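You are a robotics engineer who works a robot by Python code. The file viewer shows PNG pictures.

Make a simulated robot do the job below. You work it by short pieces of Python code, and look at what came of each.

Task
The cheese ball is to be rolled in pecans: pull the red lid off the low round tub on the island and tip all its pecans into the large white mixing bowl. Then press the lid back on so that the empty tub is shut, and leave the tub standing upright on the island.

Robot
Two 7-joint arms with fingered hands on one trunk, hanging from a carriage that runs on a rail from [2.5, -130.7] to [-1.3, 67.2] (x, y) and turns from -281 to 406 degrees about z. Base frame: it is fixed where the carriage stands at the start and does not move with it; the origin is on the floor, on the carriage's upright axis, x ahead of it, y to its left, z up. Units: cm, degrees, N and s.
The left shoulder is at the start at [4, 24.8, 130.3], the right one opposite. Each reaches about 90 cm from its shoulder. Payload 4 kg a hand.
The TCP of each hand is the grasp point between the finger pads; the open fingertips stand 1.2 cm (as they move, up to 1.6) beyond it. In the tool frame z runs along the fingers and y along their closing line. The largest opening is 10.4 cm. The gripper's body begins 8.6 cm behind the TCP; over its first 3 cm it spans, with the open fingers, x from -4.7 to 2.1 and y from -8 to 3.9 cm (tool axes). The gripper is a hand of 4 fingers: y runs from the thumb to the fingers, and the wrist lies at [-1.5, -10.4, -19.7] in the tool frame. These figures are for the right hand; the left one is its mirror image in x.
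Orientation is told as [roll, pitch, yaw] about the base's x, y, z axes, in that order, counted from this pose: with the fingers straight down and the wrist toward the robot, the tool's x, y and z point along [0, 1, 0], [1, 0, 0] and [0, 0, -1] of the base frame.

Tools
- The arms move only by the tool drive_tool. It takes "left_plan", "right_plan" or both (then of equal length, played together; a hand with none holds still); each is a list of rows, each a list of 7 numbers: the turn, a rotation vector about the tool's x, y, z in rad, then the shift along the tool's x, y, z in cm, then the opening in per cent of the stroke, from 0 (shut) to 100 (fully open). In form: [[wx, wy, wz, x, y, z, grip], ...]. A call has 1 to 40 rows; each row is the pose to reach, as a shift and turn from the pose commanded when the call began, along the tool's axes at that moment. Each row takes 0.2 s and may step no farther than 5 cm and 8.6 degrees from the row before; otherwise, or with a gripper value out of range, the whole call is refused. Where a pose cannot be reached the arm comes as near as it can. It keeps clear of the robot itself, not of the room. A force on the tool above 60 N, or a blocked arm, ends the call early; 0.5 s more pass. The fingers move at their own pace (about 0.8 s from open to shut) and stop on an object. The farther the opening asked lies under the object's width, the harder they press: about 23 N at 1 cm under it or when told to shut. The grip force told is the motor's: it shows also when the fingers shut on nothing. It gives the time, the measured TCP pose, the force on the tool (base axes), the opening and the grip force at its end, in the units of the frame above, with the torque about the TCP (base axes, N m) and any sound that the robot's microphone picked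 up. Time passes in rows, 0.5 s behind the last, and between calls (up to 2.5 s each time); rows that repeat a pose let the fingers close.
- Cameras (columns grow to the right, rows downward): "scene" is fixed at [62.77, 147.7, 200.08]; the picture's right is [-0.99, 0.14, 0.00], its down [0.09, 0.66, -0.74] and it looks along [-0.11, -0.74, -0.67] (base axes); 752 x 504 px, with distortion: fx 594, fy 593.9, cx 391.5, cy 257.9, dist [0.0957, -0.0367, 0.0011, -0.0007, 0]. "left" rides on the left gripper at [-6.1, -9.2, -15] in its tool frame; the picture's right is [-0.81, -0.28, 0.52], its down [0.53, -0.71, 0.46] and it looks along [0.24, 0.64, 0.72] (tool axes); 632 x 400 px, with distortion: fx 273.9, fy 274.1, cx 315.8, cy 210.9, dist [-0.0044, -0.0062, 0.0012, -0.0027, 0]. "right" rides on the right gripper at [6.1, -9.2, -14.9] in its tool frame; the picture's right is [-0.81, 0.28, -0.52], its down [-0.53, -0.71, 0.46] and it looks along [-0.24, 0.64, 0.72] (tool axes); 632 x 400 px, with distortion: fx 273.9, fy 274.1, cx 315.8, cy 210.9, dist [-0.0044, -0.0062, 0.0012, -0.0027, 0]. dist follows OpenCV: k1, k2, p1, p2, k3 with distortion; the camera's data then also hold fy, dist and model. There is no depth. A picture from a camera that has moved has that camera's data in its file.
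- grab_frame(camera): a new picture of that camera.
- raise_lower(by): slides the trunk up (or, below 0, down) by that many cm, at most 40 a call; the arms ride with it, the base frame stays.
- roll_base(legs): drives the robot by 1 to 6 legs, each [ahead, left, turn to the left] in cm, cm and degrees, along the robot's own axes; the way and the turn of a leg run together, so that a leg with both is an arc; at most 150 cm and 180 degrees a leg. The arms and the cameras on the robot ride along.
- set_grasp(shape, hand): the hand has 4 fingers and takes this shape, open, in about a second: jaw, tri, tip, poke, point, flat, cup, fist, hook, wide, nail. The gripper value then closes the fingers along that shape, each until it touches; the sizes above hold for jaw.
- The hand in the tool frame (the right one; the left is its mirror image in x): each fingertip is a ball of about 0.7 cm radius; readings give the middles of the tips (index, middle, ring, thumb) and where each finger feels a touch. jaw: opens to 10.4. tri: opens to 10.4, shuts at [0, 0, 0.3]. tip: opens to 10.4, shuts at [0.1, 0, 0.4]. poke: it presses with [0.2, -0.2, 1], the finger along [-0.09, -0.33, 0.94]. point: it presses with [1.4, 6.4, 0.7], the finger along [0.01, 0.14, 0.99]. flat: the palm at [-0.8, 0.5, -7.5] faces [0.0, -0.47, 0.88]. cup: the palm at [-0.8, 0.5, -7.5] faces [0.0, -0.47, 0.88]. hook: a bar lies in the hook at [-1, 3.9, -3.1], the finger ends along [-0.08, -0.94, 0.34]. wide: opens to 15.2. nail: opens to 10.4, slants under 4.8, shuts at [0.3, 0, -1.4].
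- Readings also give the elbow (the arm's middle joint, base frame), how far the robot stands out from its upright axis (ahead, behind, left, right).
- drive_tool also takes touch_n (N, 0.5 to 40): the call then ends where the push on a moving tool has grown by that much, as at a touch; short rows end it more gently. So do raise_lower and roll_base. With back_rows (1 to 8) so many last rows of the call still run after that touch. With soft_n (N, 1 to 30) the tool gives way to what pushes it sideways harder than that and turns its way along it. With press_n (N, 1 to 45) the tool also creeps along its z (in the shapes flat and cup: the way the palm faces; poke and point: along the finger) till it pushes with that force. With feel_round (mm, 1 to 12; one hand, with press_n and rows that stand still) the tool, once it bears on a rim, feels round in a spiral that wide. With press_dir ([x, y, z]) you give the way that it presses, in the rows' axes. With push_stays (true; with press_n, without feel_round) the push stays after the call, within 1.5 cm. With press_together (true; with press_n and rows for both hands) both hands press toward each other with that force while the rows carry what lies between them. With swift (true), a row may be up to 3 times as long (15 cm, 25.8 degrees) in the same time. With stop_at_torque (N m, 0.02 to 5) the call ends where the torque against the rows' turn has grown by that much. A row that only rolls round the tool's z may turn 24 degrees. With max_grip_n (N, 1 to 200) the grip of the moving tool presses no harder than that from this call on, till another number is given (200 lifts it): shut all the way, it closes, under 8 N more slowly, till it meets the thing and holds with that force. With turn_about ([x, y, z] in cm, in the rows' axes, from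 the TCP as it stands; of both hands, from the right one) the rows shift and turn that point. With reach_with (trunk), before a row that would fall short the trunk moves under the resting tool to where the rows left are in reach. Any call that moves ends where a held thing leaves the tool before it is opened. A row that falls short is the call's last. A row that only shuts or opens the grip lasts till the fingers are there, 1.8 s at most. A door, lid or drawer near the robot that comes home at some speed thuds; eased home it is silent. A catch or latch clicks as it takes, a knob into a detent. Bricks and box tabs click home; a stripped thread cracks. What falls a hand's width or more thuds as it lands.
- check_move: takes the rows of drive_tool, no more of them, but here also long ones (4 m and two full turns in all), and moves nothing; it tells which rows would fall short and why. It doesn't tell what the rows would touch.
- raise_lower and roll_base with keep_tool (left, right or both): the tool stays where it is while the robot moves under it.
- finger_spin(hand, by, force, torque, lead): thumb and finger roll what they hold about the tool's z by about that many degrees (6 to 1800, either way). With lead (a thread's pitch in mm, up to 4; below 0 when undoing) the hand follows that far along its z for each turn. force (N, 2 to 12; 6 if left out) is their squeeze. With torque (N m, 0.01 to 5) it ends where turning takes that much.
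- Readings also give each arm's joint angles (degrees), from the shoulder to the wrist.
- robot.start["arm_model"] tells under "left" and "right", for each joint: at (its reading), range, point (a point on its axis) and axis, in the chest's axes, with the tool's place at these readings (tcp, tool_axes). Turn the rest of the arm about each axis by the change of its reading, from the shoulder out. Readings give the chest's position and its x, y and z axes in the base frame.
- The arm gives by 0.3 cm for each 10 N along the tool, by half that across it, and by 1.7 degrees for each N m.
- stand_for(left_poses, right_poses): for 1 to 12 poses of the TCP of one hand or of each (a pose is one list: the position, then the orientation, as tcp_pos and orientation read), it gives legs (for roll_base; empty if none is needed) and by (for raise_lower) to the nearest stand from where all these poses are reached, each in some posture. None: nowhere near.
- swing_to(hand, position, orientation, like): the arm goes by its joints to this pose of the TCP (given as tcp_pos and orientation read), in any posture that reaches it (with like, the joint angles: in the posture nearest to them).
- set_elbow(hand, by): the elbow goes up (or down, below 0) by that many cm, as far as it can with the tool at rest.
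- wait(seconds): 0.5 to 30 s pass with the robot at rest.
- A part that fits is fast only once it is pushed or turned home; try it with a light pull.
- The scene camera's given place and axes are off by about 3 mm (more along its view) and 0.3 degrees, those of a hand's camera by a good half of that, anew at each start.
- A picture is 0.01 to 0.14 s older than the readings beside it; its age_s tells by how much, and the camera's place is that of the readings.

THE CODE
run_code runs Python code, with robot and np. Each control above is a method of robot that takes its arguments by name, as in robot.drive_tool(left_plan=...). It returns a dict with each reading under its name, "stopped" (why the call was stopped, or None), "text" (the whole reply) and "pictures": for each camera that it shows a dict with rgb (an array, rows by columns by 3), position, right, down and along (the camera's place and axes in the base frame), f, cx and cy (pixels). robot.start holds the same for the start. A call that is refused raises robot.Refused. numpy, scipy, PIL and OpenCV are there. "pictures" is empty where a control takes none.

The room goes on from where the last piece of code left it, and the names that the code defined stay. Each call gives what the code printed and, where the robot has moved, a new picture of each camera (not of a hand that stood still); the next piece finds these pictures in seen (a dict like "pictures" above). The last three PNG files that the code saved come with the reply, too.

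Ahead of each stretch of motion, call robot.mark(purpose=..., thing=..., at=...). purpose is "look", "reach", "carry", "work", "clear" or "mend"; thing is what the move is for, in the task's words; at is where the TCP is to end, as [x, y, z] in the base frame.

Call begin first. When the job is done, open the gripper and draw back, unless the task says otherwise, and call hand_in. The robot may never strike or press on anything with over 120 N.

Request:
begin()

```text
The code runs in /workdir/runs/start0.
time_s: 0.0
left_tcp_pos: [40.33, 49.92, 132.31]
left_orientation: [0.1, 0.0, 0.0]
left_wrist_force: [-0.6, -0.1, 0.3]
left_wrist_torque: [0.01, 0.0, 0.01]
left_width: 10.35
left_gripper_force: 0.1
left_shape: jaw
left_fingertips: [[-0.6, 5.8, 0.29], [1.11, 5.9, 0.38], [2.82, 6.02, -0.06], [0.03, -5.98, 0.18]]
left_joint angles: [-4.1, 80.1, 48.7, 112.1, 85.7, -99.4, 14.7]
left_elbow: [5.74, 57.29, 126.91]
right_tcp_pos: [61.31, 0.1, 134.17]
right_orientation: [0.0, 0.0, 0.0]
right_wrist_force: [-0.9, 0.2, 0.2]
right_wrist_torque: [-0.01, 0.02, 0.02]
right_width: 10.34
right_gripper_force: 0.0
right_shape: jaw
right_fingertips: [[0.59, 5.83, 0.32], [-1.09, 5.8, 0.34], [-2.81, 5.88, -0.01], [-0.02, -5.88, 0.22]]
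right_joint angles: [104.7, 13.0, -72.3, 74.4, -114.3, 95.4, -123.1]
right_elbow: [34.91, -29.09, 139.42]
trunk travel left (down, up): [-42.5, 33.8]
robot x, y, heading: [-0.26, 0.01, 0.1]
stands out: [69.0, 9.4, 63.7, 37.0]
chest position: [0.03, -0.1, 130.31]
chest axes: [[1.0, 0.0, 0.0], [0.0, 1.0, 0.0], [0.0, 0.0, 1.0]]
at 0 s; pictures: scene, right, left
```

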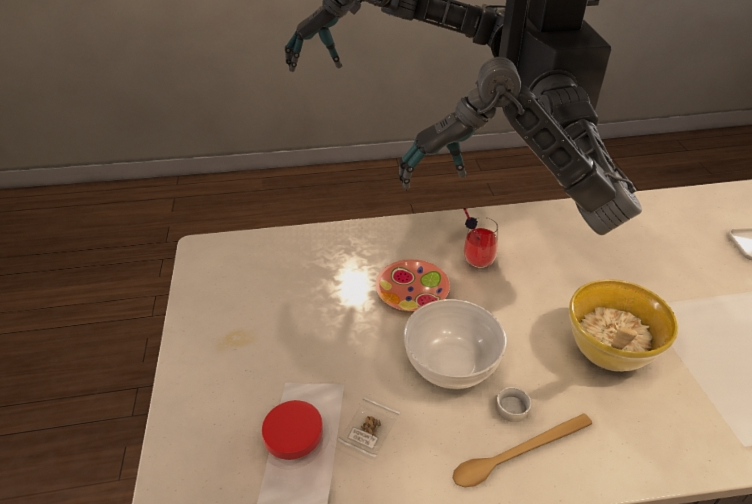

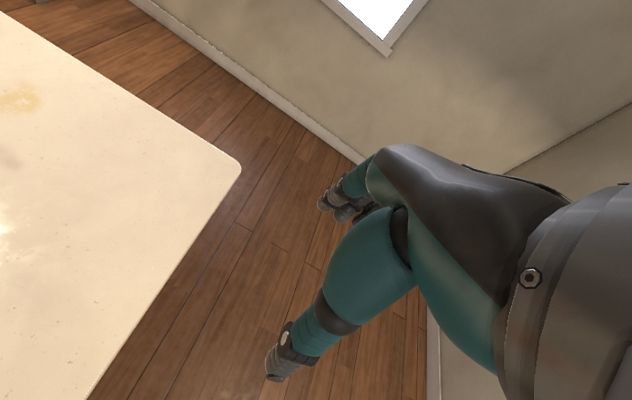

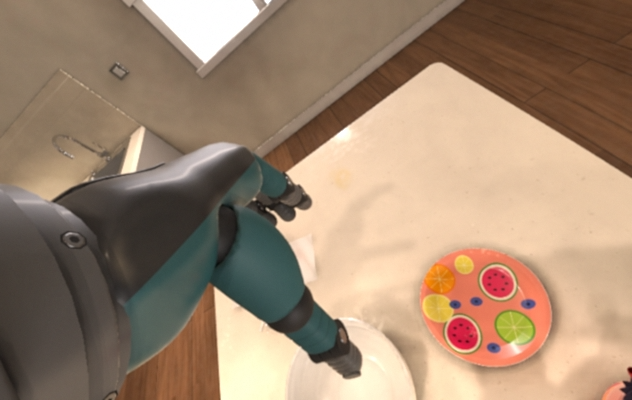

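```python
import json
s=robot.start
for k,v in s.items():
    if k=='pictures':
        for c,p in v.items():
            print(c,{a:(b if a!='rgb' else b.shape) for a,b in p.items()})
    else: print(k,v)
from PIL import Image
im=Image.fromarray(s['pictures']['scene']['rgb'])
im.crop((230,350,430,504)).resize((1200,924),Image.BICUBIC).save('a.png')
im.crop((350,190,600,440)).resize((1000,1000),Image.BICUBIC).save('b.png')
```

```text
stopped None
text time_s: 0.0
left_tcp_pos: [40.33, 49.92, 132.31]
left_orientation: [0.1, 0.0, 0.0]
left_wrist_force: [-0.6, -0.1, 0.3]
left_wrist_torque: [0.01, 0.0, 0.01]
left_width: 10.35
left_gripper_force: 0.1
left_shape: jaw
left_fingertips: [[-0.6, 5.8, 0.29], [1.11, 5.9, 0.38], [2.82, 6.02, -0.06], [0.03, -5.98, 0.18]]
left_joint angles: [-4.1, 80.1, 48.7, 112.1, 85.7, -99.4, 14.7]
left_elbow: [5.74, 57.29, 126.91]
right_tcp_pos: [61.31, 0.1, 134.17]
right_orientation: [0.0, 0.0, 0.0]
right_wrist_force: [-0.9, 0.2, 0.2]
right_wrist_torque: [-0.01, 0.02, 0.02]
right_width: 10.34
right_gripper_force: 0.0
right_shape: jaw
right_fingertips: [[0.59, 5.83, 0.32], [-1.09, 5.8, 0.34], [-2.81, 5.88, -0.01], [-0.02, -5.88, 0.22]]
right_joint angles: [104.7, 13.0, -72.3, 74.4, -114.3, 95.4, -123.1]
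right_elbow: [34.91, -29.09, 139.42]
trunk travel left (down, up): [-42.5, 33.8]
robot x, y, heading: [-0.26, 0.01, 0.1]
stands out: [69.0, 9.4, 63.7, 37.0]
chest position: [0.03, -0.1, 130.31]
chest axes: [[1.0, 0.0, 0.0], [0.0, 1.0, 0.0], [0.0, 0.0, 1.0]]
time_s 0.0
left_tcp_pos [40.33, 49.92, 132.31]
left_orientation [0.1, 0.0, 0.0]
left_wrist_force [-0.6, -0.1, 0.3]
left_wrist_torque [0.01, 0.0, 0.01]
left_width 10.35
left_gripper_force 0.1
left_shape jaw
left_fingertips [[-0.6, 5.8, 0.29], [1.11, 5.9, 0.38], [2.82, 6.02, -0.06], [0.03, -5.98, 0.18]]
left_joint angles [-4.1, 80.1, 48.7, 112.1, 85.7, -99.4, 14.7]
left_elbow [5.74, 57.29, 126.91]
right_tcp_pos [61.31, 0.1, 134.17]
right_orientation [0.0, 0.0, 0.0]
right_wrist_force [-0.9, 0.2, 0.2]
right_wrist_torque [-0.01, 0.02, 0.02]
right_width 10.34
right_gripper_force 0.0
right_shape jaw
right_fingertips [[0.59, 5.83, 0.32], [-1.09, 5.8, 0.34], [-2.81, 5.88, -0.01], [-0.02, -5.88, 0.22]]
right_joint angles [104.7, 13.0, -72.3, 74.4, -114.3, 95.4, -123.1]
right_elbow [34.91, -29.09, 139.42]
trunk travel left (down, up) [-42.5, 33.8]
robot x, y, heading [-0.26, 0.01, 0.1]
stands out [69.0, 9.4, 63.7, 37.0]
chest position [0.03, -0.1, 130.31]
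chest axes [[1.0, 0.0, 0.0], [0.0, 1.0, 0.0], [0.0, 0.0, 1.0]]
scene {'position': array([ 62.77, 147.7 , 200.08]), 'right': array([-0.99 ,  0.141,  0.   ]), 'down': array([ 0.0941,  0.6605, -0.7449]), 'along': array([-0.1051, -0.7375, -0.6671]), 'f': 594.0, 'cx': 391.5, 'cy': 257.9, 'fy': 593.9, 'dist': array([ 0.0957, -0.0367,  0.0011, -0.0007,  0.    ]), 'model': 'radial', 'age_s': 0.073, 'rgb': (504, 752, 3)}
right {'position': array([ 52.03,   6.06, 149.14]), 'right': array([ 0.2747, -0.8108,  0.5167]), 'down': array([-0.7131, -0.5323, -0.4562]), 'along': array([ 0.6449, -0.2431, -0.7245]), 'f': 273.9, 'cx': 315.8, 'cy': 210.9, 'fy': 274.1, 'dist': array([-0.0044, -0.0062,  0.0012, -0.0027,  0.    ]), 'model': 'radial', 'age_s': 0.041, 'rgb': (400, 632, 3)}
left {'position': array([ 31.2 ,  43.72, 147.17]), 'right': array([-0.2755, -0.81  , -0.5178]), 'down': array([-0.7125,  0.5336, -0.4557]), 'along': array([ 0.6454,  0.2434, -0.7241]), 'f': 273.9, 'cx': 315.8, 'cy': 210.9, 'fy': 274.1, 'dist': array([-0.0044, -0.0062,  0.0012, -0.0027,  0.    ]), 'model': 'radial', 'age_s': 0.038, 'rgb': (400, 632, 3)}
arm_model {'left': {'at': [-4.06, 80.08, 48.67, 112.07, 85.74, -99.41, 14.66], 'range': [[-66.0, 170.0], [-23.0, 147.0], [-147.0, 147.0], [2.0, 144.0], [-164.0, 164.0], [-115.0, 115.0], [-172.0, 172.0]], 'point': [[4.0, 17.65, 0.0], [4.0, 24.83, 0.0], [3.88, 34.42, -1.67], [5.79, 57.19, -3.45], [14.04, 57.33, 4.79], [29.9, 51.35, 21.64], [33.21, 51.35, 17.25]], 'axis': [[0.0, -1.0, 0.0], [0.9975, 0.0, -0.0709], [0.0122, -0.985, 0.1719], [0.703, -0.1138, -0.702], [-0.6636, 0.2501, -0.705], [-0.2028, -0.9673, -0.1522], [-0.6018, 0.0006, 0.7986]], 'slides': [False, False, False, False, False, False, False], 'tcp': [40.35, 49.84, 1.92], 'tool_axes': [[0.0008, 1.0, -0.0001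], [1.0, -0.0008, 0.0], [0.0, -0.0001, -1.0]]}, 'right': {'at': [104.69, 13.02, -72.26, 74.44, -114.3, 95.39, -123.15], 'range': [[-66.0, 170.0], [-23.0, 147.0], [-147.0, 147.0], [2.0, 144.0], [-164.0, 164.0], [-115.0, 115.0], [-172.0, 172.0]], 'point': [[4.0, -17.65, 0.0], [4.0, -24.83, 0.0], [13.17, -27.02, 2.41], [34.98, -29.28, 9.09], [41.92, -21.34, 14.07], [50.96, -1.41, 23.69], [54.27, -1.41, 19.3]], 'axis': [[0.0, -1.0, 0.0], [0.2536, 0.0, -0.9673], [0.9425, -0.2252, 0.2471], [-0.3079, -0.2969, 0.9039], [0.3783, 0.8335, 0.4027], [-0.6689, 0.5468, -0.5035], [0.6015, 0.0002, -0.7989]], 'slides': [False, False, False, False, False, False, False], 'tcp': [61.4, 0.09, 3.96], 'tool_axes': [[-0.0001, 1.0, 0.0002], [1.0, 0.0001, -0.0004], [-0.0004, 0.0002, -1.0]]}}
at 0 s; pictures: a.png, b.png
```

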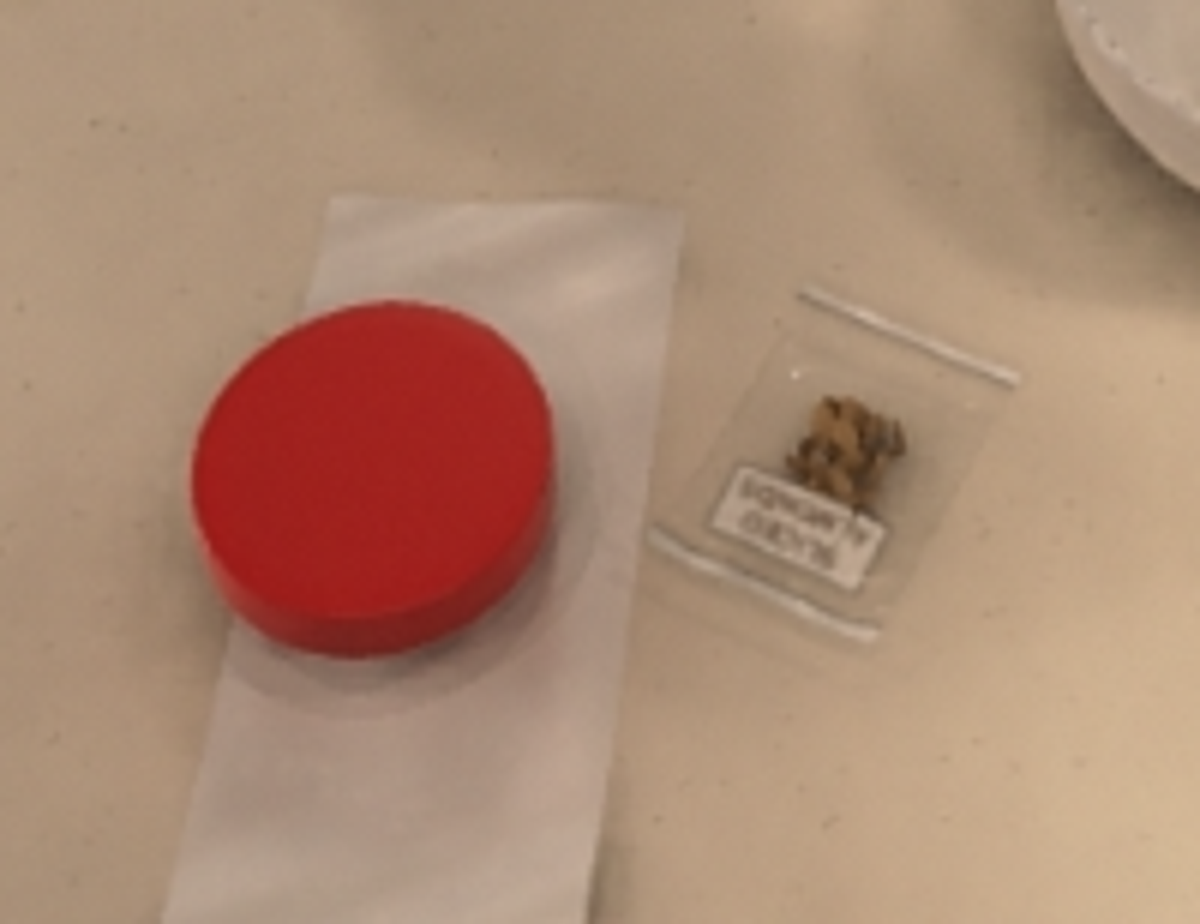

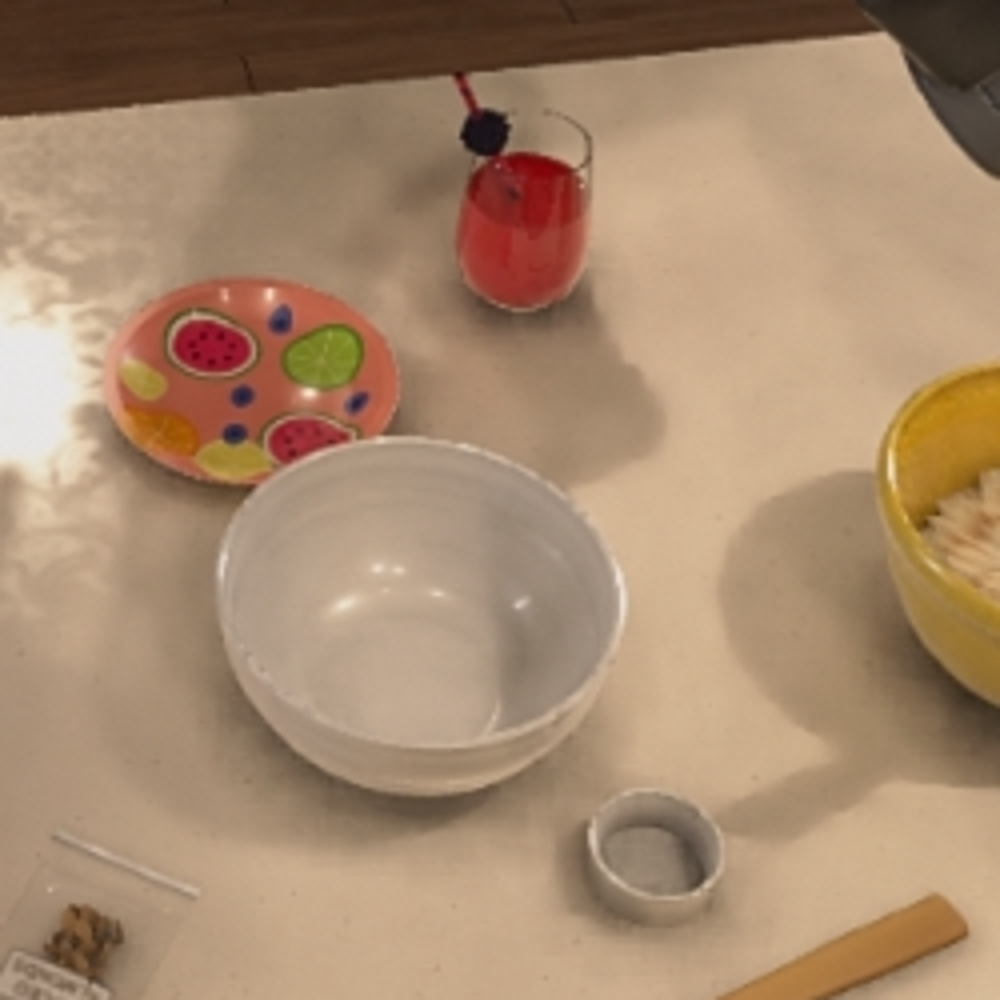

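```python
import cv2
from scipy.spatial.transform import Rotation as Rot
from scipy.optimize import least_squares
np.set_printoptions(precision=2,suppress=True,linewidth=160)
def K(p): return np.array([[p['f'],0,p['cx']],[0,p.get('fy',p['f']),p['cy']],[0,0,1.]])
def CR(p): return np.array([p['right'],p['down'],p['along']],float)
def ray(p,uv):
    n=cv2.undistortPoints(np.array([[uv]],float),K(p),np.array(p['dist'],float))[0,0]
    d=CR(p).T@np.array([n[0],n[1],1]); return np.array(p['position'],float),d/np.linalg.norm(d)
def proj(p,X):
    X=np.atleast_2d(np.array(X,float)); c=(X-np.array(p['position']))@CR(p).T
    return cv2.projectPoints(c.reshape(-1,1,3),np.zeros(3),np.zeros(3),K(p),np.array(p['dist'],float))[0].reshape(-1,2)
def onz(p,uv,z):
    o,d=ray(p,uv); return o+d*(z-o[2])/d[2]
def tri(*obs):
    A=np.zeros((3,3));b=np.zeros(3);L=[]
    for p,uv in obs:
        o,d=ray(p,uv);M=np.eye(3)-np.outer(d,d);A+=M;b+=M@o;L.append((M,o))
    X=np.linalg.solve(A,b); return X,[round(np.linalg.norm(M@(X-o)),2) for M,o in L]
P0=robot.start['pictures']; S,L0,R0=P0['scene'],P0['left'],P0['right']
print(tri((S,(402.7,276.2)),(L0,(497.5,282))))
print(tri((S,(430.6,279)),(L0,(515,327))))
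print(tri((S,(234,340)),(L0,(342,180)),(R0,(15,98))))
print(tri((S,(180.5,237.5)),(L0,(438,62)),(R0,(241,168))))
def crop(p,box,k,name):
    im=Image.fromarray(p['rgb']).crop(box); im.resize((im.width*k,im.height*k),Image.BICUBIC).save(name)
crop(L0,(200,150,450,400),4,'a.png')
crop(R0,(0,0,300,300),3,'b.png')
```

```text
(array([43.89, 36.36, 92.52]), [np.float64(0.05), np.float64(0.05)])
(array([36.96, 38.49, 92.63]), [np.float64(0.05), np.float64(0.05)])
(array([85.7 , 51.77, 91.54]), [np.float64(0.83), np.float64(0.47), np.float64(0.39)])
(array([102.98,  10.7 ,  91.02]), [np.float64(0.49), np.float64(0.44), np.float64(0.81)])
at 0 s; pictures: a.png, b.png
```

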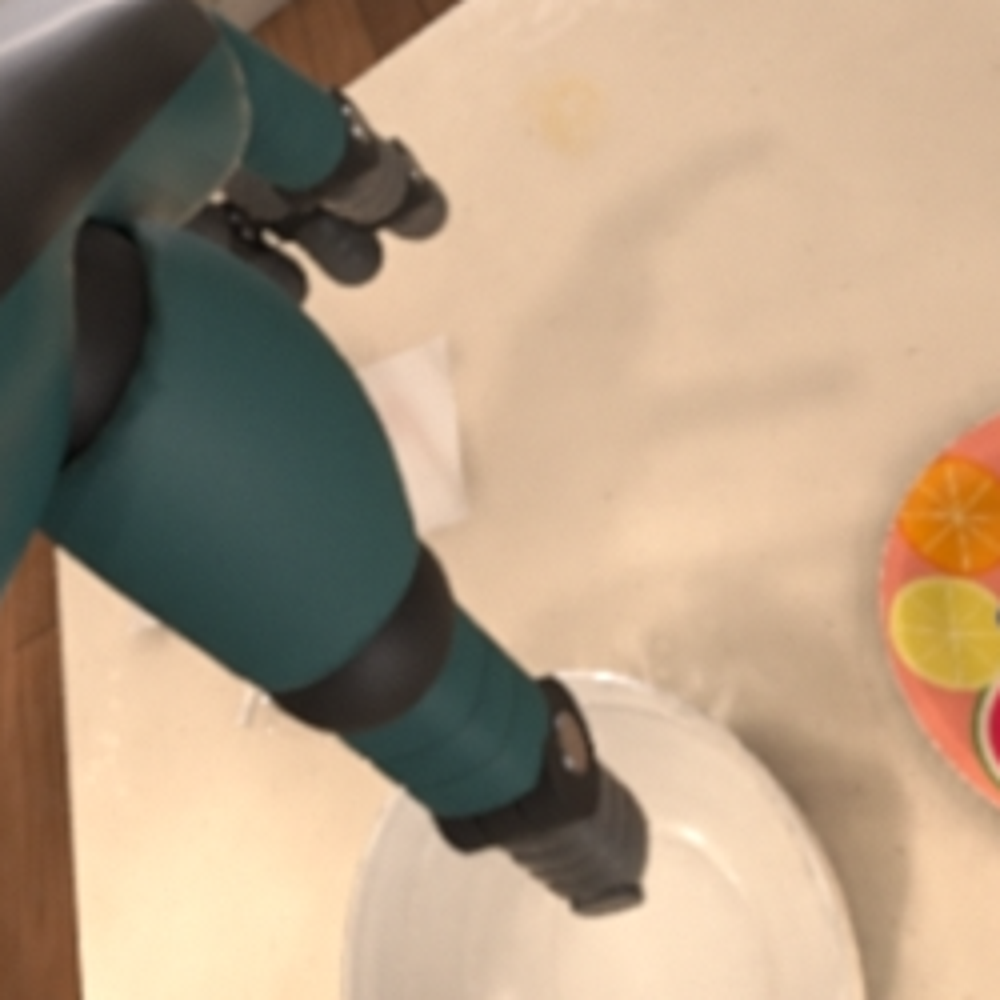

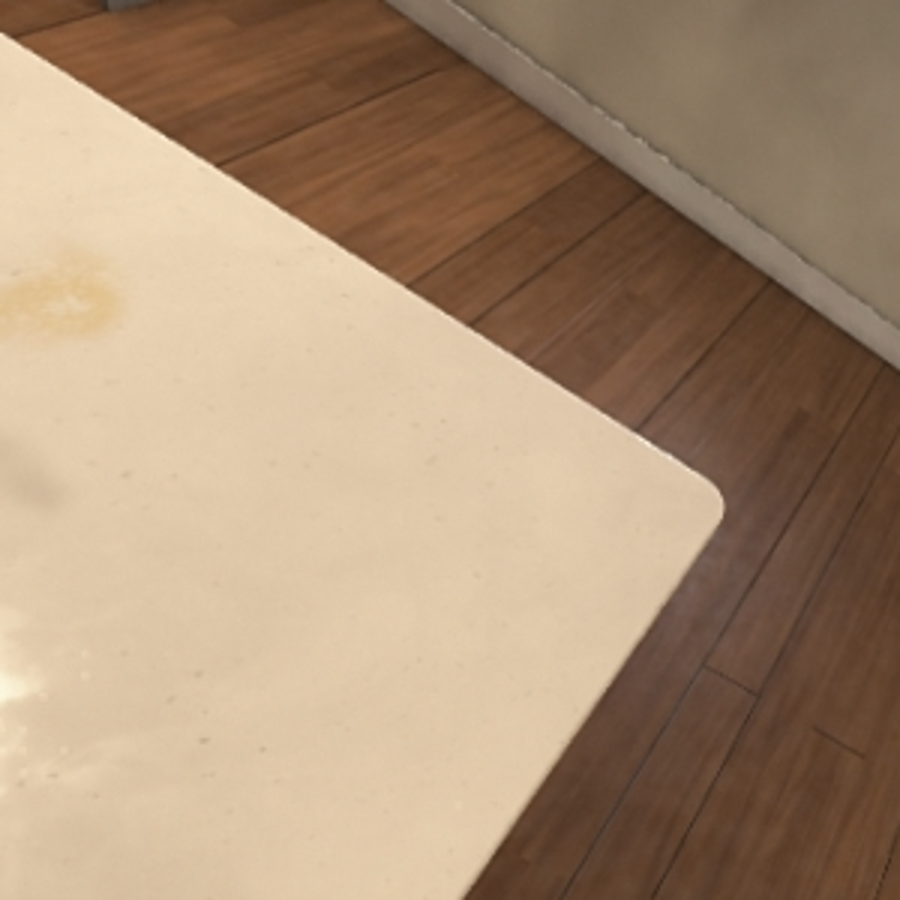

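```python
print(tri((S,(284.8,382.4)),(L0,(310.3,233.8))))
print(tri((S,(343.4,384.4)),(L0,(316.3,279.8))))
def topdown(p,z,x0,x1,y0,y1,k,name):
    xs=np.arange(x0,x1,1/k); ys=np.arange(y1,y0,-1/k)
    X,Y=np.meshgrid(xs,ys); uv=proj(p,np.c_[X.ravel(),Y.ravel(),np.full(X.size,z)]).reshape(*X.shape,2).astype(np.float32)
    im=cv2.remap(p['rgb'],uv[...,0],uv[...,1],cv2.INTER_CUBIC).copy()
    for x in range(int(np.ceil(x0/10))*10,int(x1),10):
        cv2.line(im,(int((x-x0)*k),0),(int((x-x0)*k),im.shape[0]),(0,0,255),1);cv2.putText(im,str(x),(int((x-x0)*k)+2,12),0,0.45,(0,0,0),1)
    for y in range(int(np.ceil(y0/10))*10,int(y1),10):
        cv2.line(im,(0,int((y1-y)*k)),(im.shape[1],int((y1-y)*k)),(0,0,255),1);cv2.putText(im,str(y),(2,int((y1-y)*k)-2),0,0.45,(0,0,0),1)
    Image.fromarray(im).save(name)
topdown(S,91.5,-30,110,0,110,8,'a.png')
# lid top edge
pts=np.array([(400,300),(480,325),(535,385),(553,450),(520,535),(450,592),(350,618),(260,598),(205,545),(192,480),(215,400),(300,325)])/6+np.array([230,350])-0.5
def fitc(p,pts,z):
    Q=np.array([onz(p,u,z)[:2] for u in pts])
    r=least_squares(lambda a:np.linalg.norm(Q-a[:2],axis=1)-a[2],[*Q.mean(0),5]); return r.x,np.std(r.fun)
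for z in (95,96,97,98,99,100): print(z,fitc(S,pts,z))
bp=np.array([(400,437),(500,460),(590,520),(628,600),(600,680),(520,735),(430,752),(320,725),(240,655),(217,580),(245,500),(320,450)])/4+np.array([350,190])-0.5
for z in (100,102,104,106): print(z,fitc(S,bp,z), fitc(L0,np.array([(600,672),(700,715),(790,820),(850,950),(380,820),(345,950)])/4+np.array([200,150])-.5,z))
```

```text
(array([74.54, 65.87, 92.32]), [np.float64(0.17), np.float64(0.17)])
(array([61.88, 68.24, 92.27]), [np.float64(0.21), np.float64(0.21)])
95 (array([73.1 , 78.4 ,  5.93]), np.float64(0.06869425974474407))
96 (array([73.  , 79.06,  5.88]), np.float64(0.06804052678181485))
97 (array([72.9 , 79.72,  5.82]), np.float64(0.06738679381888181))
98 (array([72.8 , 80.38,  5.76]), np.float64(0.06673306085595439))
99 (array([72.7 , 81.04,  5.71]), np.float64(0.06607932789302136))
100 (array([72.61, 81.7 ,  5.65]), np.float64(0.065425594930093))
100 (array([36.99, 64.33, 11.16]), np.float64(0.12615843412175032)) (array([37.67, 66.47, 11.19]), np.float64(0.1352191322662729))
102 (array([37.51, 65.99, 10.94]), np.float64(0.12363728236072492)) (array([37.39, 65.5 , 10.71]), np.float64(0.12948586399125528))
104 (array([38.02, 67.66, 10.72]), np.float64(0.12111613059969807)) (array([37.12, 64.54, 10.24]), np.float64(0.12375259571623952))
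106 (array([38.54, 69.32, 10.49]), np.float64(0.11859497883867315)) (array([36.84, 63.57,  9.76]), np.float64(0.11801932744122098))
at 0 s; pictures: a.png
```

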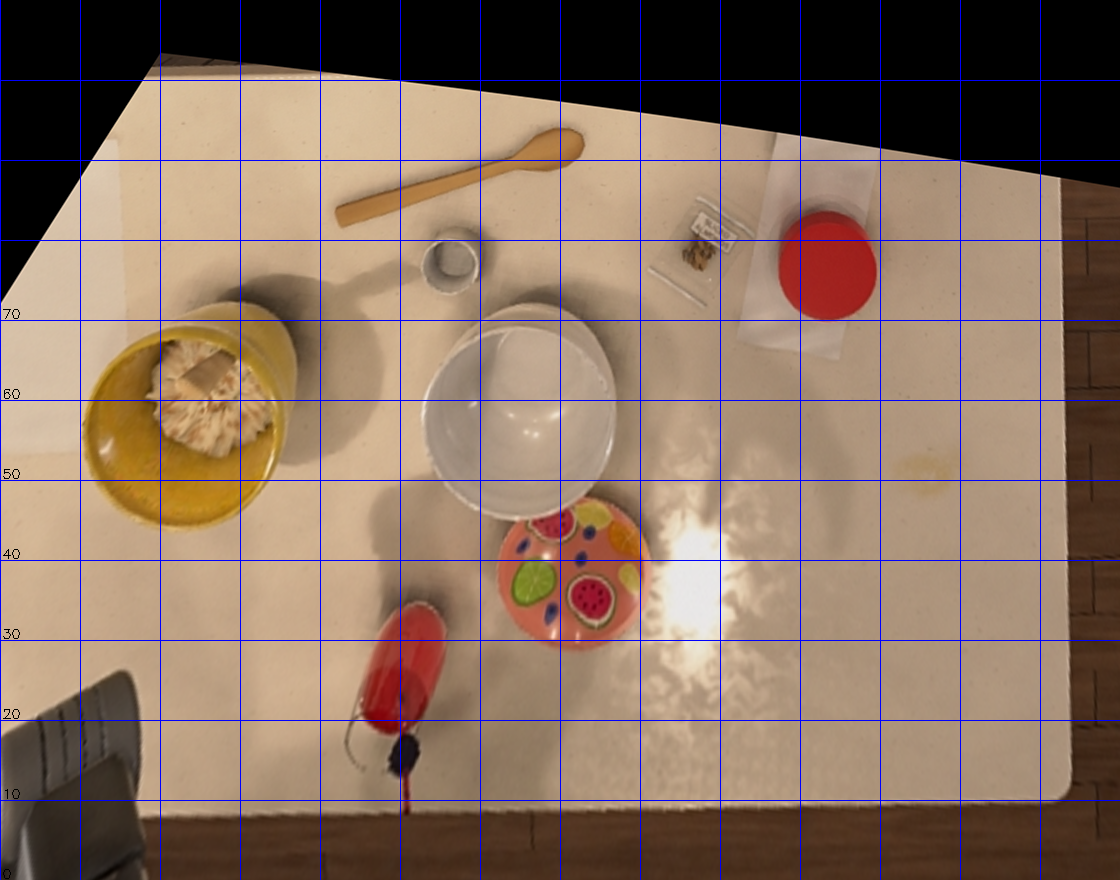

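```python
fr=[robot.grab_frame(camera='scene') for i in range(6)]
print(fr[0].keys())
def pic(r,c): 
    return r['pictures'][c]
av=np.mean([pic(f,'scene')['rgb'].astype(float) for f in fr],0)
print(np.std([pic(f,'scene')['rgb'].astype(float) for f in fr],0).mean())
c=av[385:485,245:345]; c=np.clip((c-90)*3.0,0,255).astype(np.uint8)
Image.fromarray(c).resize((1000,1000),Image.BICUBIC).save('a.png')
c=np.clip((av[0:260,380:680]/255)**0.55*255,0,255).astype(np.uint8)
c=cv2.resize(c,None,fx=4,fy=4,interpolation=cv2.INTER_CUBIC)
for z in (100,110,120,130,140):
    u=(proj(S,[0,0,z])[0]-[380,0])*4; cv2.circle(c,tuple(int(x) for x in u),5,(255,0,0),-1); cv2.putText(c,str(z),(int(u[0])+8,int(u[1])),0,0.6,(255,255,0),2)
Image.fromarray(c).save('b.png')
```

```text
dict_keys(['stopped', 'text', 'taken', 'pictures'])
0.6633304848269378
at 0 s; pictures: a.png, b.png
```

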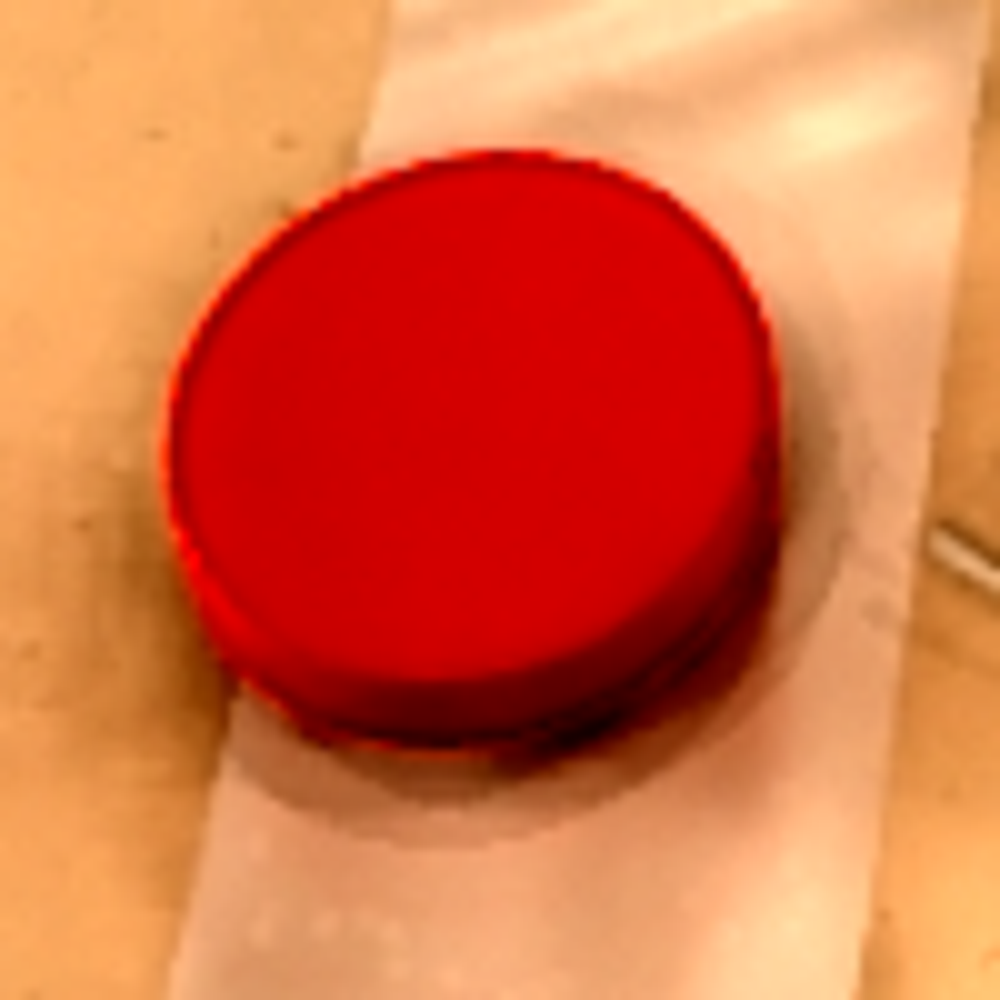

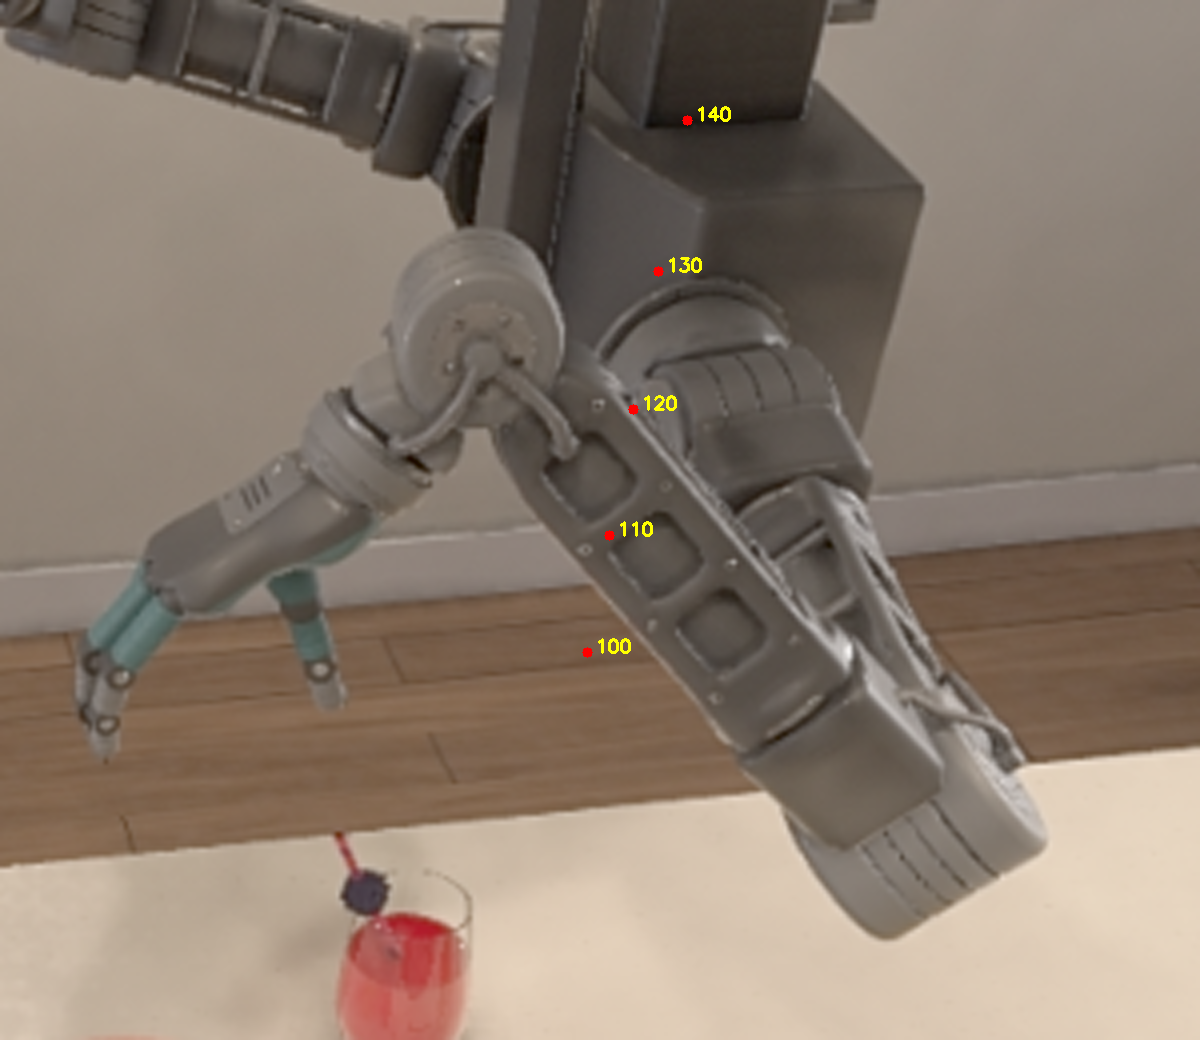

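```python
def show(r,keys=None):
    print('stopped:',r['stopped']); print(r['text'])
th=10.0; ch=np.array([-1.3+0.26,66.8]); a=np.radians(th/2+0.1)
leg=np.array([[np.cos(a),np.sin(a)],[-np.sin(a),np.cos(a)]])@ch*(np.radians(th/2)/np.sin(np.radians(th/2)))
print(leg)
robot.mark(purpose='reach',thing='low round tub with the red lid',at=[29.7,123,132.3])
r=robot.roll_base(legs=[[float(leg[0]),float(leg[1]),th]]); show(r)
```

```text
[ 4.91 66.71]
stopped: None
time_s: 4.0
left_tcp_pos: [30.59, 122.52, 132.29]
left_orientation: [0.0, 0.0, 9.0]
left_wrist_force: [0.6, -0.2, -0.3]
left_wrist_torque: [0.0, -0.01, -0.01]
left_width: 10.35
left_gripper_force: 0.1
left_shape: jaw
left_fingertips: [[-0.6, 5.8, 0.29], [1.11, 5.9, 0.38], [2.82, 6.02, -0.06], [0.03, -5.98, 0.18]]
left_joint angles: [-4.1, 80.1, 48.7, 112.1, 85.7, -99.4, 14.7]
left_elbow: [-4.8, 124.16, 126.64]
right_tcp_pos: [59.29, 76.76, 134.23]
right_orientation: [0.0, 0.0, 9.2]
right_wrist_force: [-0.1, 0.1, -0.7]
right_wrist_torque: [0.05, 0.06, -0.02]
right_width: 10.34
right_gripper_force: 0.2
right_shape: jaw
right_fingertips: [[0.59, 5.83, 0.32], [-1.09, 5.8, 0.34], [-2.81, 5.88, -0.01], [-0.02, -5.88, 0.22]]
right_joint angles: [104.7, 13.0, -72.3, 74.4, -114.3, 95.4, -123.1]
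right_elbow: [37.96, 43.5, 139.37]
trunk travel left (down, up): [-42.5, 33.8]
robot x, y, heading: [-1.34, 67.04, 9.1]
stands out: [69.0, 9.4, 63.7, 37.0]
chest position: [-1.39, 66.88, 130.35]
chest axes: [[0.9874, 0.1583, 0.0], [-0.1583, 0.9874, 0.0002], [0.0, -0.0002, 1.0]]
at 4 s; pictures: scene, right, left
```

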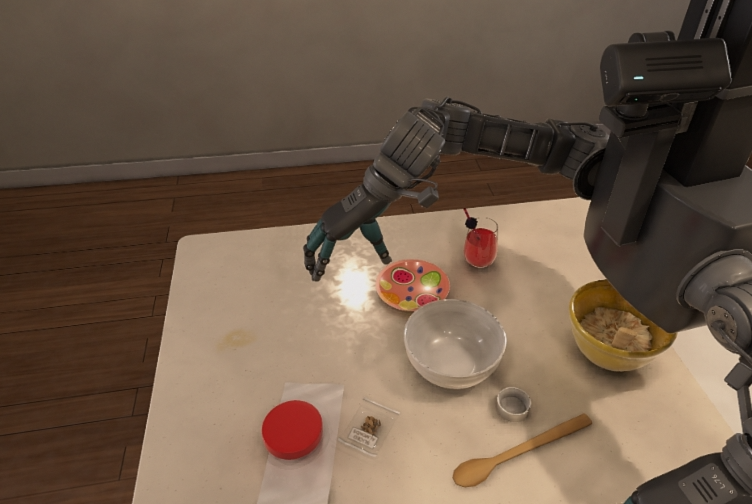

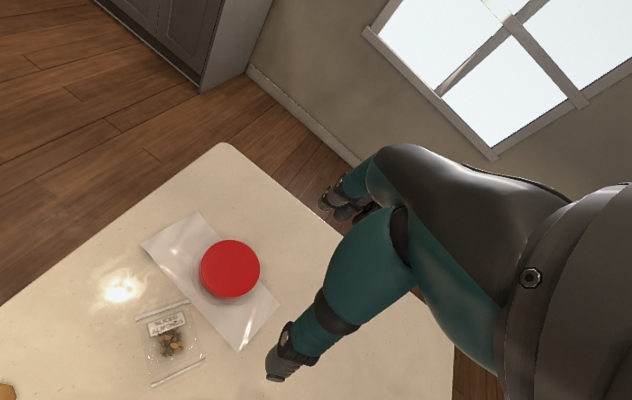

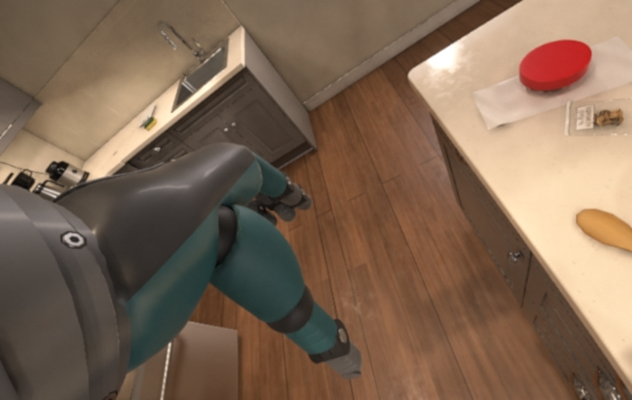

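```python
P1={k:dict(v) for k,v in seen.items()}; r1=r
def avg(cam,n=6):
    fr=[pic(robot.grab_frame(camera=cam),cam) for i in range(n)]
    p=dict(fr[-1]); p['rgb']=np.mean([f['rgb'].astype(float) for f in fr],0).round().astype(np.uint8); return p
L1=avg('left'); R1=avg('right'); S1=avg('scene')
crop(L1,(490,20,620,130),9,'a.png'); crop(R1,(170,210,290,330),9,'b.png')
```

```text
at 4 s; pictures: a.png, b.png
```

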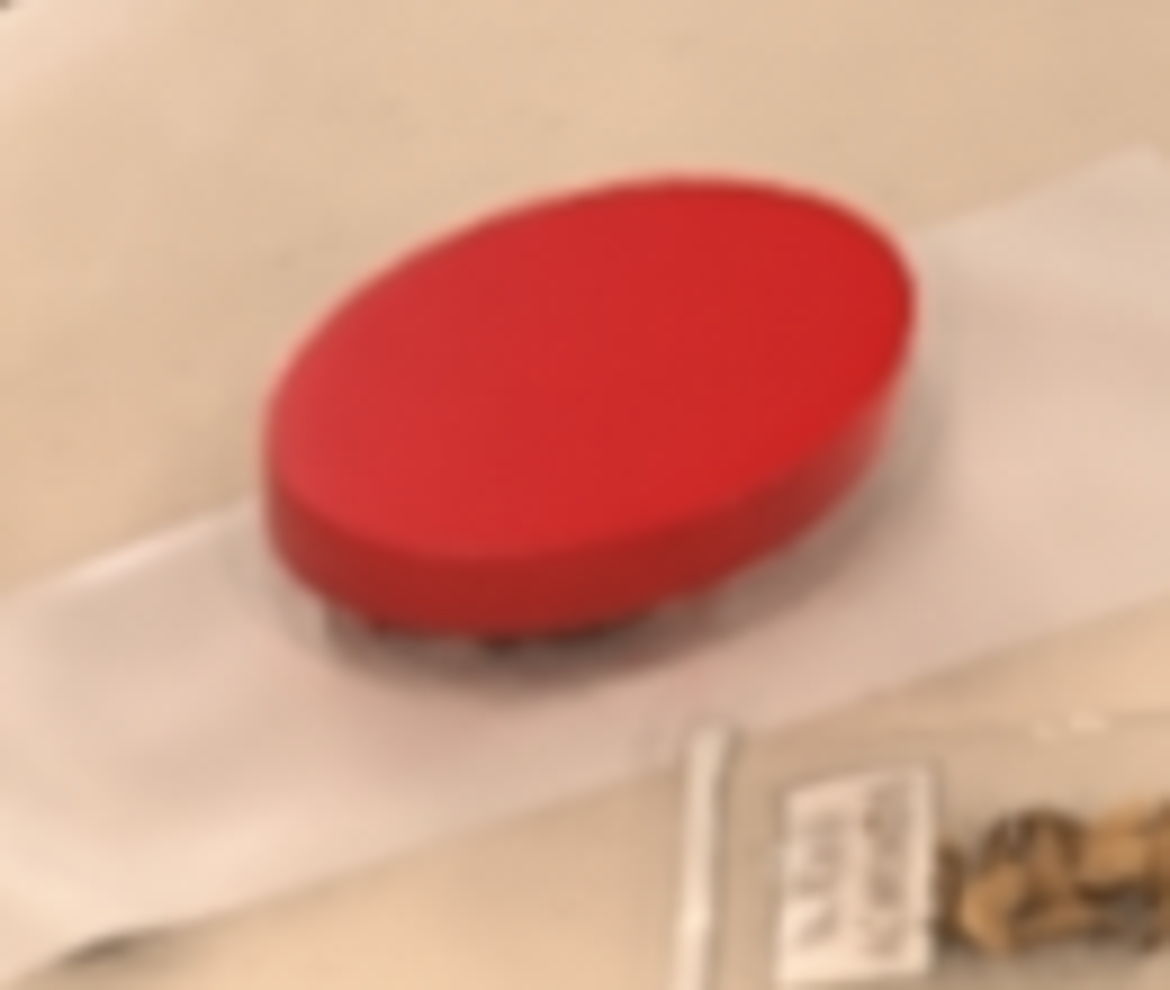

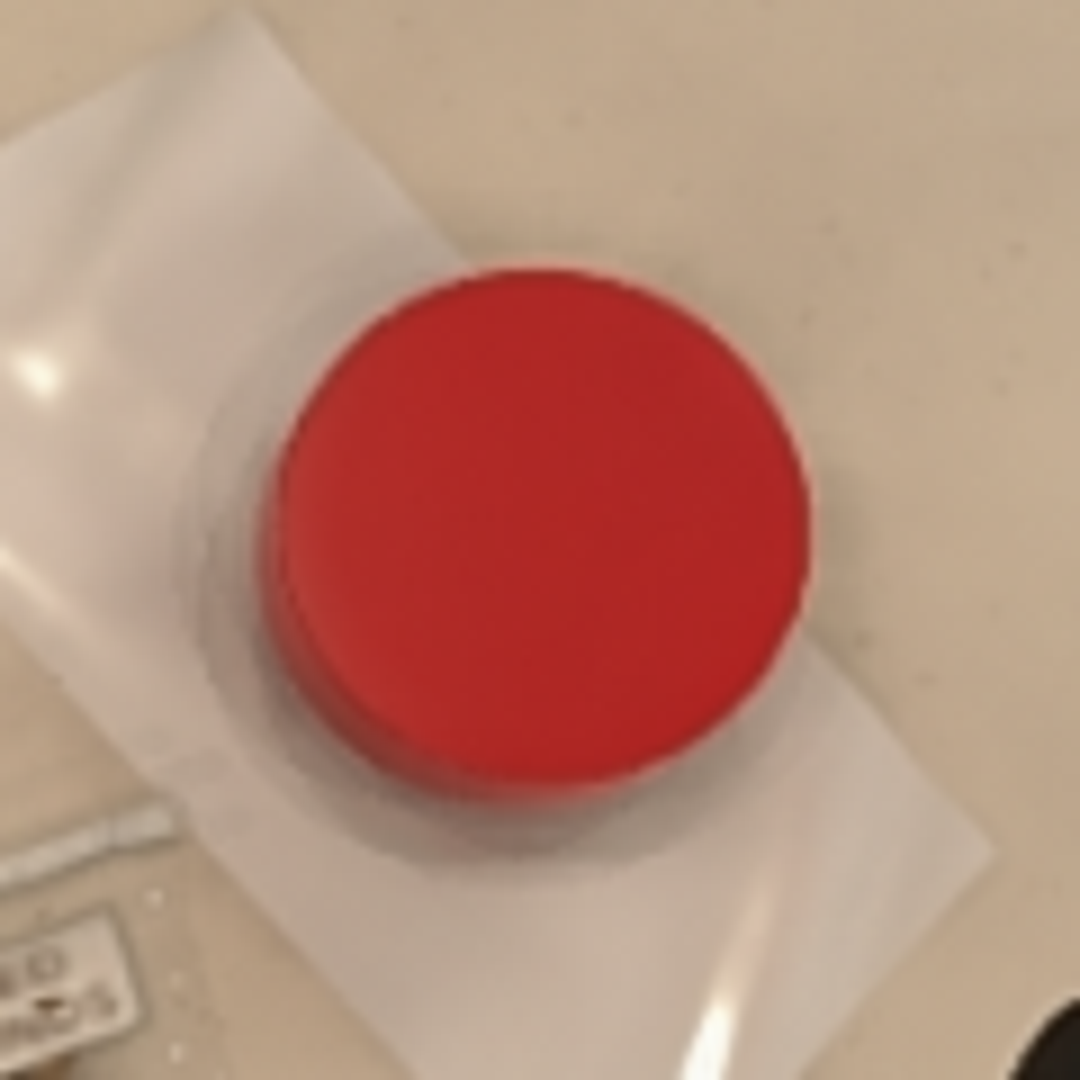

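```python
from scipy.spatial import ConvexHull
from skimage import measure
```

```text
Traceback (most recent call last):
  File "code7", line 3, in <module>
    from skimage import measure
ModuleNotFoundError: No module named 'skimage'
at 4 s; pictures: none, as the robot has not moved
```

```python
from scipy.spatial import ConvexHull
def redcontour(p,box,k=8):
    x0,y0,x1,y1=box; c=p['rgb'][y0:y1,x0:x1].astype(np.float32)
    g=cv2.resize(c,None,fx=k,fy=k,interpolation=cv2.INTER_CUBIC)
    ratio=(g[...,1]+g[...,2])/2/(g[...,0]+1)
    m=(ratio<0.62).astype(np.uint8)
    cs,_=cv2.findContours(m,cv2.RETR_EXTERNAL,cv2.CHAIN_APPROX_NONE); c=max(cs,key=cv2.contourArea)[:,0,:].astype(float)
    c=c[::max(1,len(c)//120)]
    return (c+0.5)/k-0.5+[x0,y0]
def circ(c,rad,z,n=90):
    t=np.linspace(0,2*np.pi,n,endpoint=False); return np.c_[c[0]+rad*np.cos(t),c[1]+rad*np.sin(t),np.full(n,z)]
def hull_d(uv,pts):
    e=ConvexHull(uv).equations; return (pts@e[:,:2].T+e[:,2]).max(1)
cons=[(S1,redcontour(S1,(250,390,335,470))),(L1,redcontour(L1,(505,30,605,100))),(R1,redcontour(R1,(190,230,270,310)))]
def res(a,cons=cons):
    X=np.r_[circ(a,a[2],a[3]),circ(a,a[2],a[3]-a[4])]
    return np.concatenate([hull_d(proj(p,X),c) for p,c in cons])
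f=least_squares(res,[73,80,5.8,98,2.2],loss='soft_l1',f_scale=0.5); print(f.x,f.fun.std())
for pair in ([0,1],[0,2],[1,2]):
    g=least_squares(lambda a:res(a,[cons[i] for i in pair]),f.x,loss='soft_l1',f_scale=0.5); print(pair,g.x,g.fun.std())
def z9(x,y,o): return (o[0]+(x+.5)/9-.5,o[1]+(y+.5)/9-.5)
print(tri((S,(284.8,382.4)),(R1,z9(997,852,(170,210))),(L1,z9(1150,143,(490,20)))))
print(tri((S,(284.8,382.4)),(R1,z9(997,852,(170,210))),(L0,(310.3,233.8))))
print(tri((S,(343.4,384.4)),(R1,(238.5,351)),(L0,(316.3,279.8))))
def overlay(p,box,k,curves,name,gain=None):
    x0,y0,x1,y1=box; c=p['rgb'][y0:y1,x0:x1]
    if gain: c=np.clip((c.astype(float)-gain[0])*gain[1],0,255).astype(np.uint8)
    im=cv2.resize(c,None,fx=k,fy=k,interpolation=cv2.INTER_CUBIC)
    cols=[(0,255,0),(0,255,255),(0,0,255),(255,255,0),(255,0,255),(255,255,255)]
    for i,X in enumerate(curves):
        for u in (proj(p,X)-[x0,y0]+.5)*k-.5: cv2.circle(im,(int(round(u[0])),int(round(u[1]))),1,cols[i%6],-1)
    Image.fromarray(im).save(name)
a=f.x
overlay(L1,(490,20,620,130),9,[circ(a,a[2],a[3]),circ(a,a[2],a[3]-a[4]),circ(a,4,92.1),circ(a,5,92.1)],'a.png')
```

```text
[72.9  79.24  5.96 95.9   2.58] 1.596466768543422
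[0, 1] [73.   79.52  5.89 96.2   2.66] 1.186875155016568
[0, 2] [72.79 79.06  6.04 95.48  1.93] 1.1561241380368865
[1, 2] [72.58 79.38  5.85 96.    2.66] 1.711632414631588
(array([74.54, 65.71, 91.89]), [np.float64(0.3), np.float64(0.52), np.float64(0.43)])
(array([74.31, 65.78, 92.25]), [np.float64(0.39), np.float64(0.45), np.float64(0.16)])
(array([61.83, 68.24, 92.26]), [np.float64(0.26), np.float64(0.1), np.float64(0.16)])
at 4 s; pictures: a.png
```

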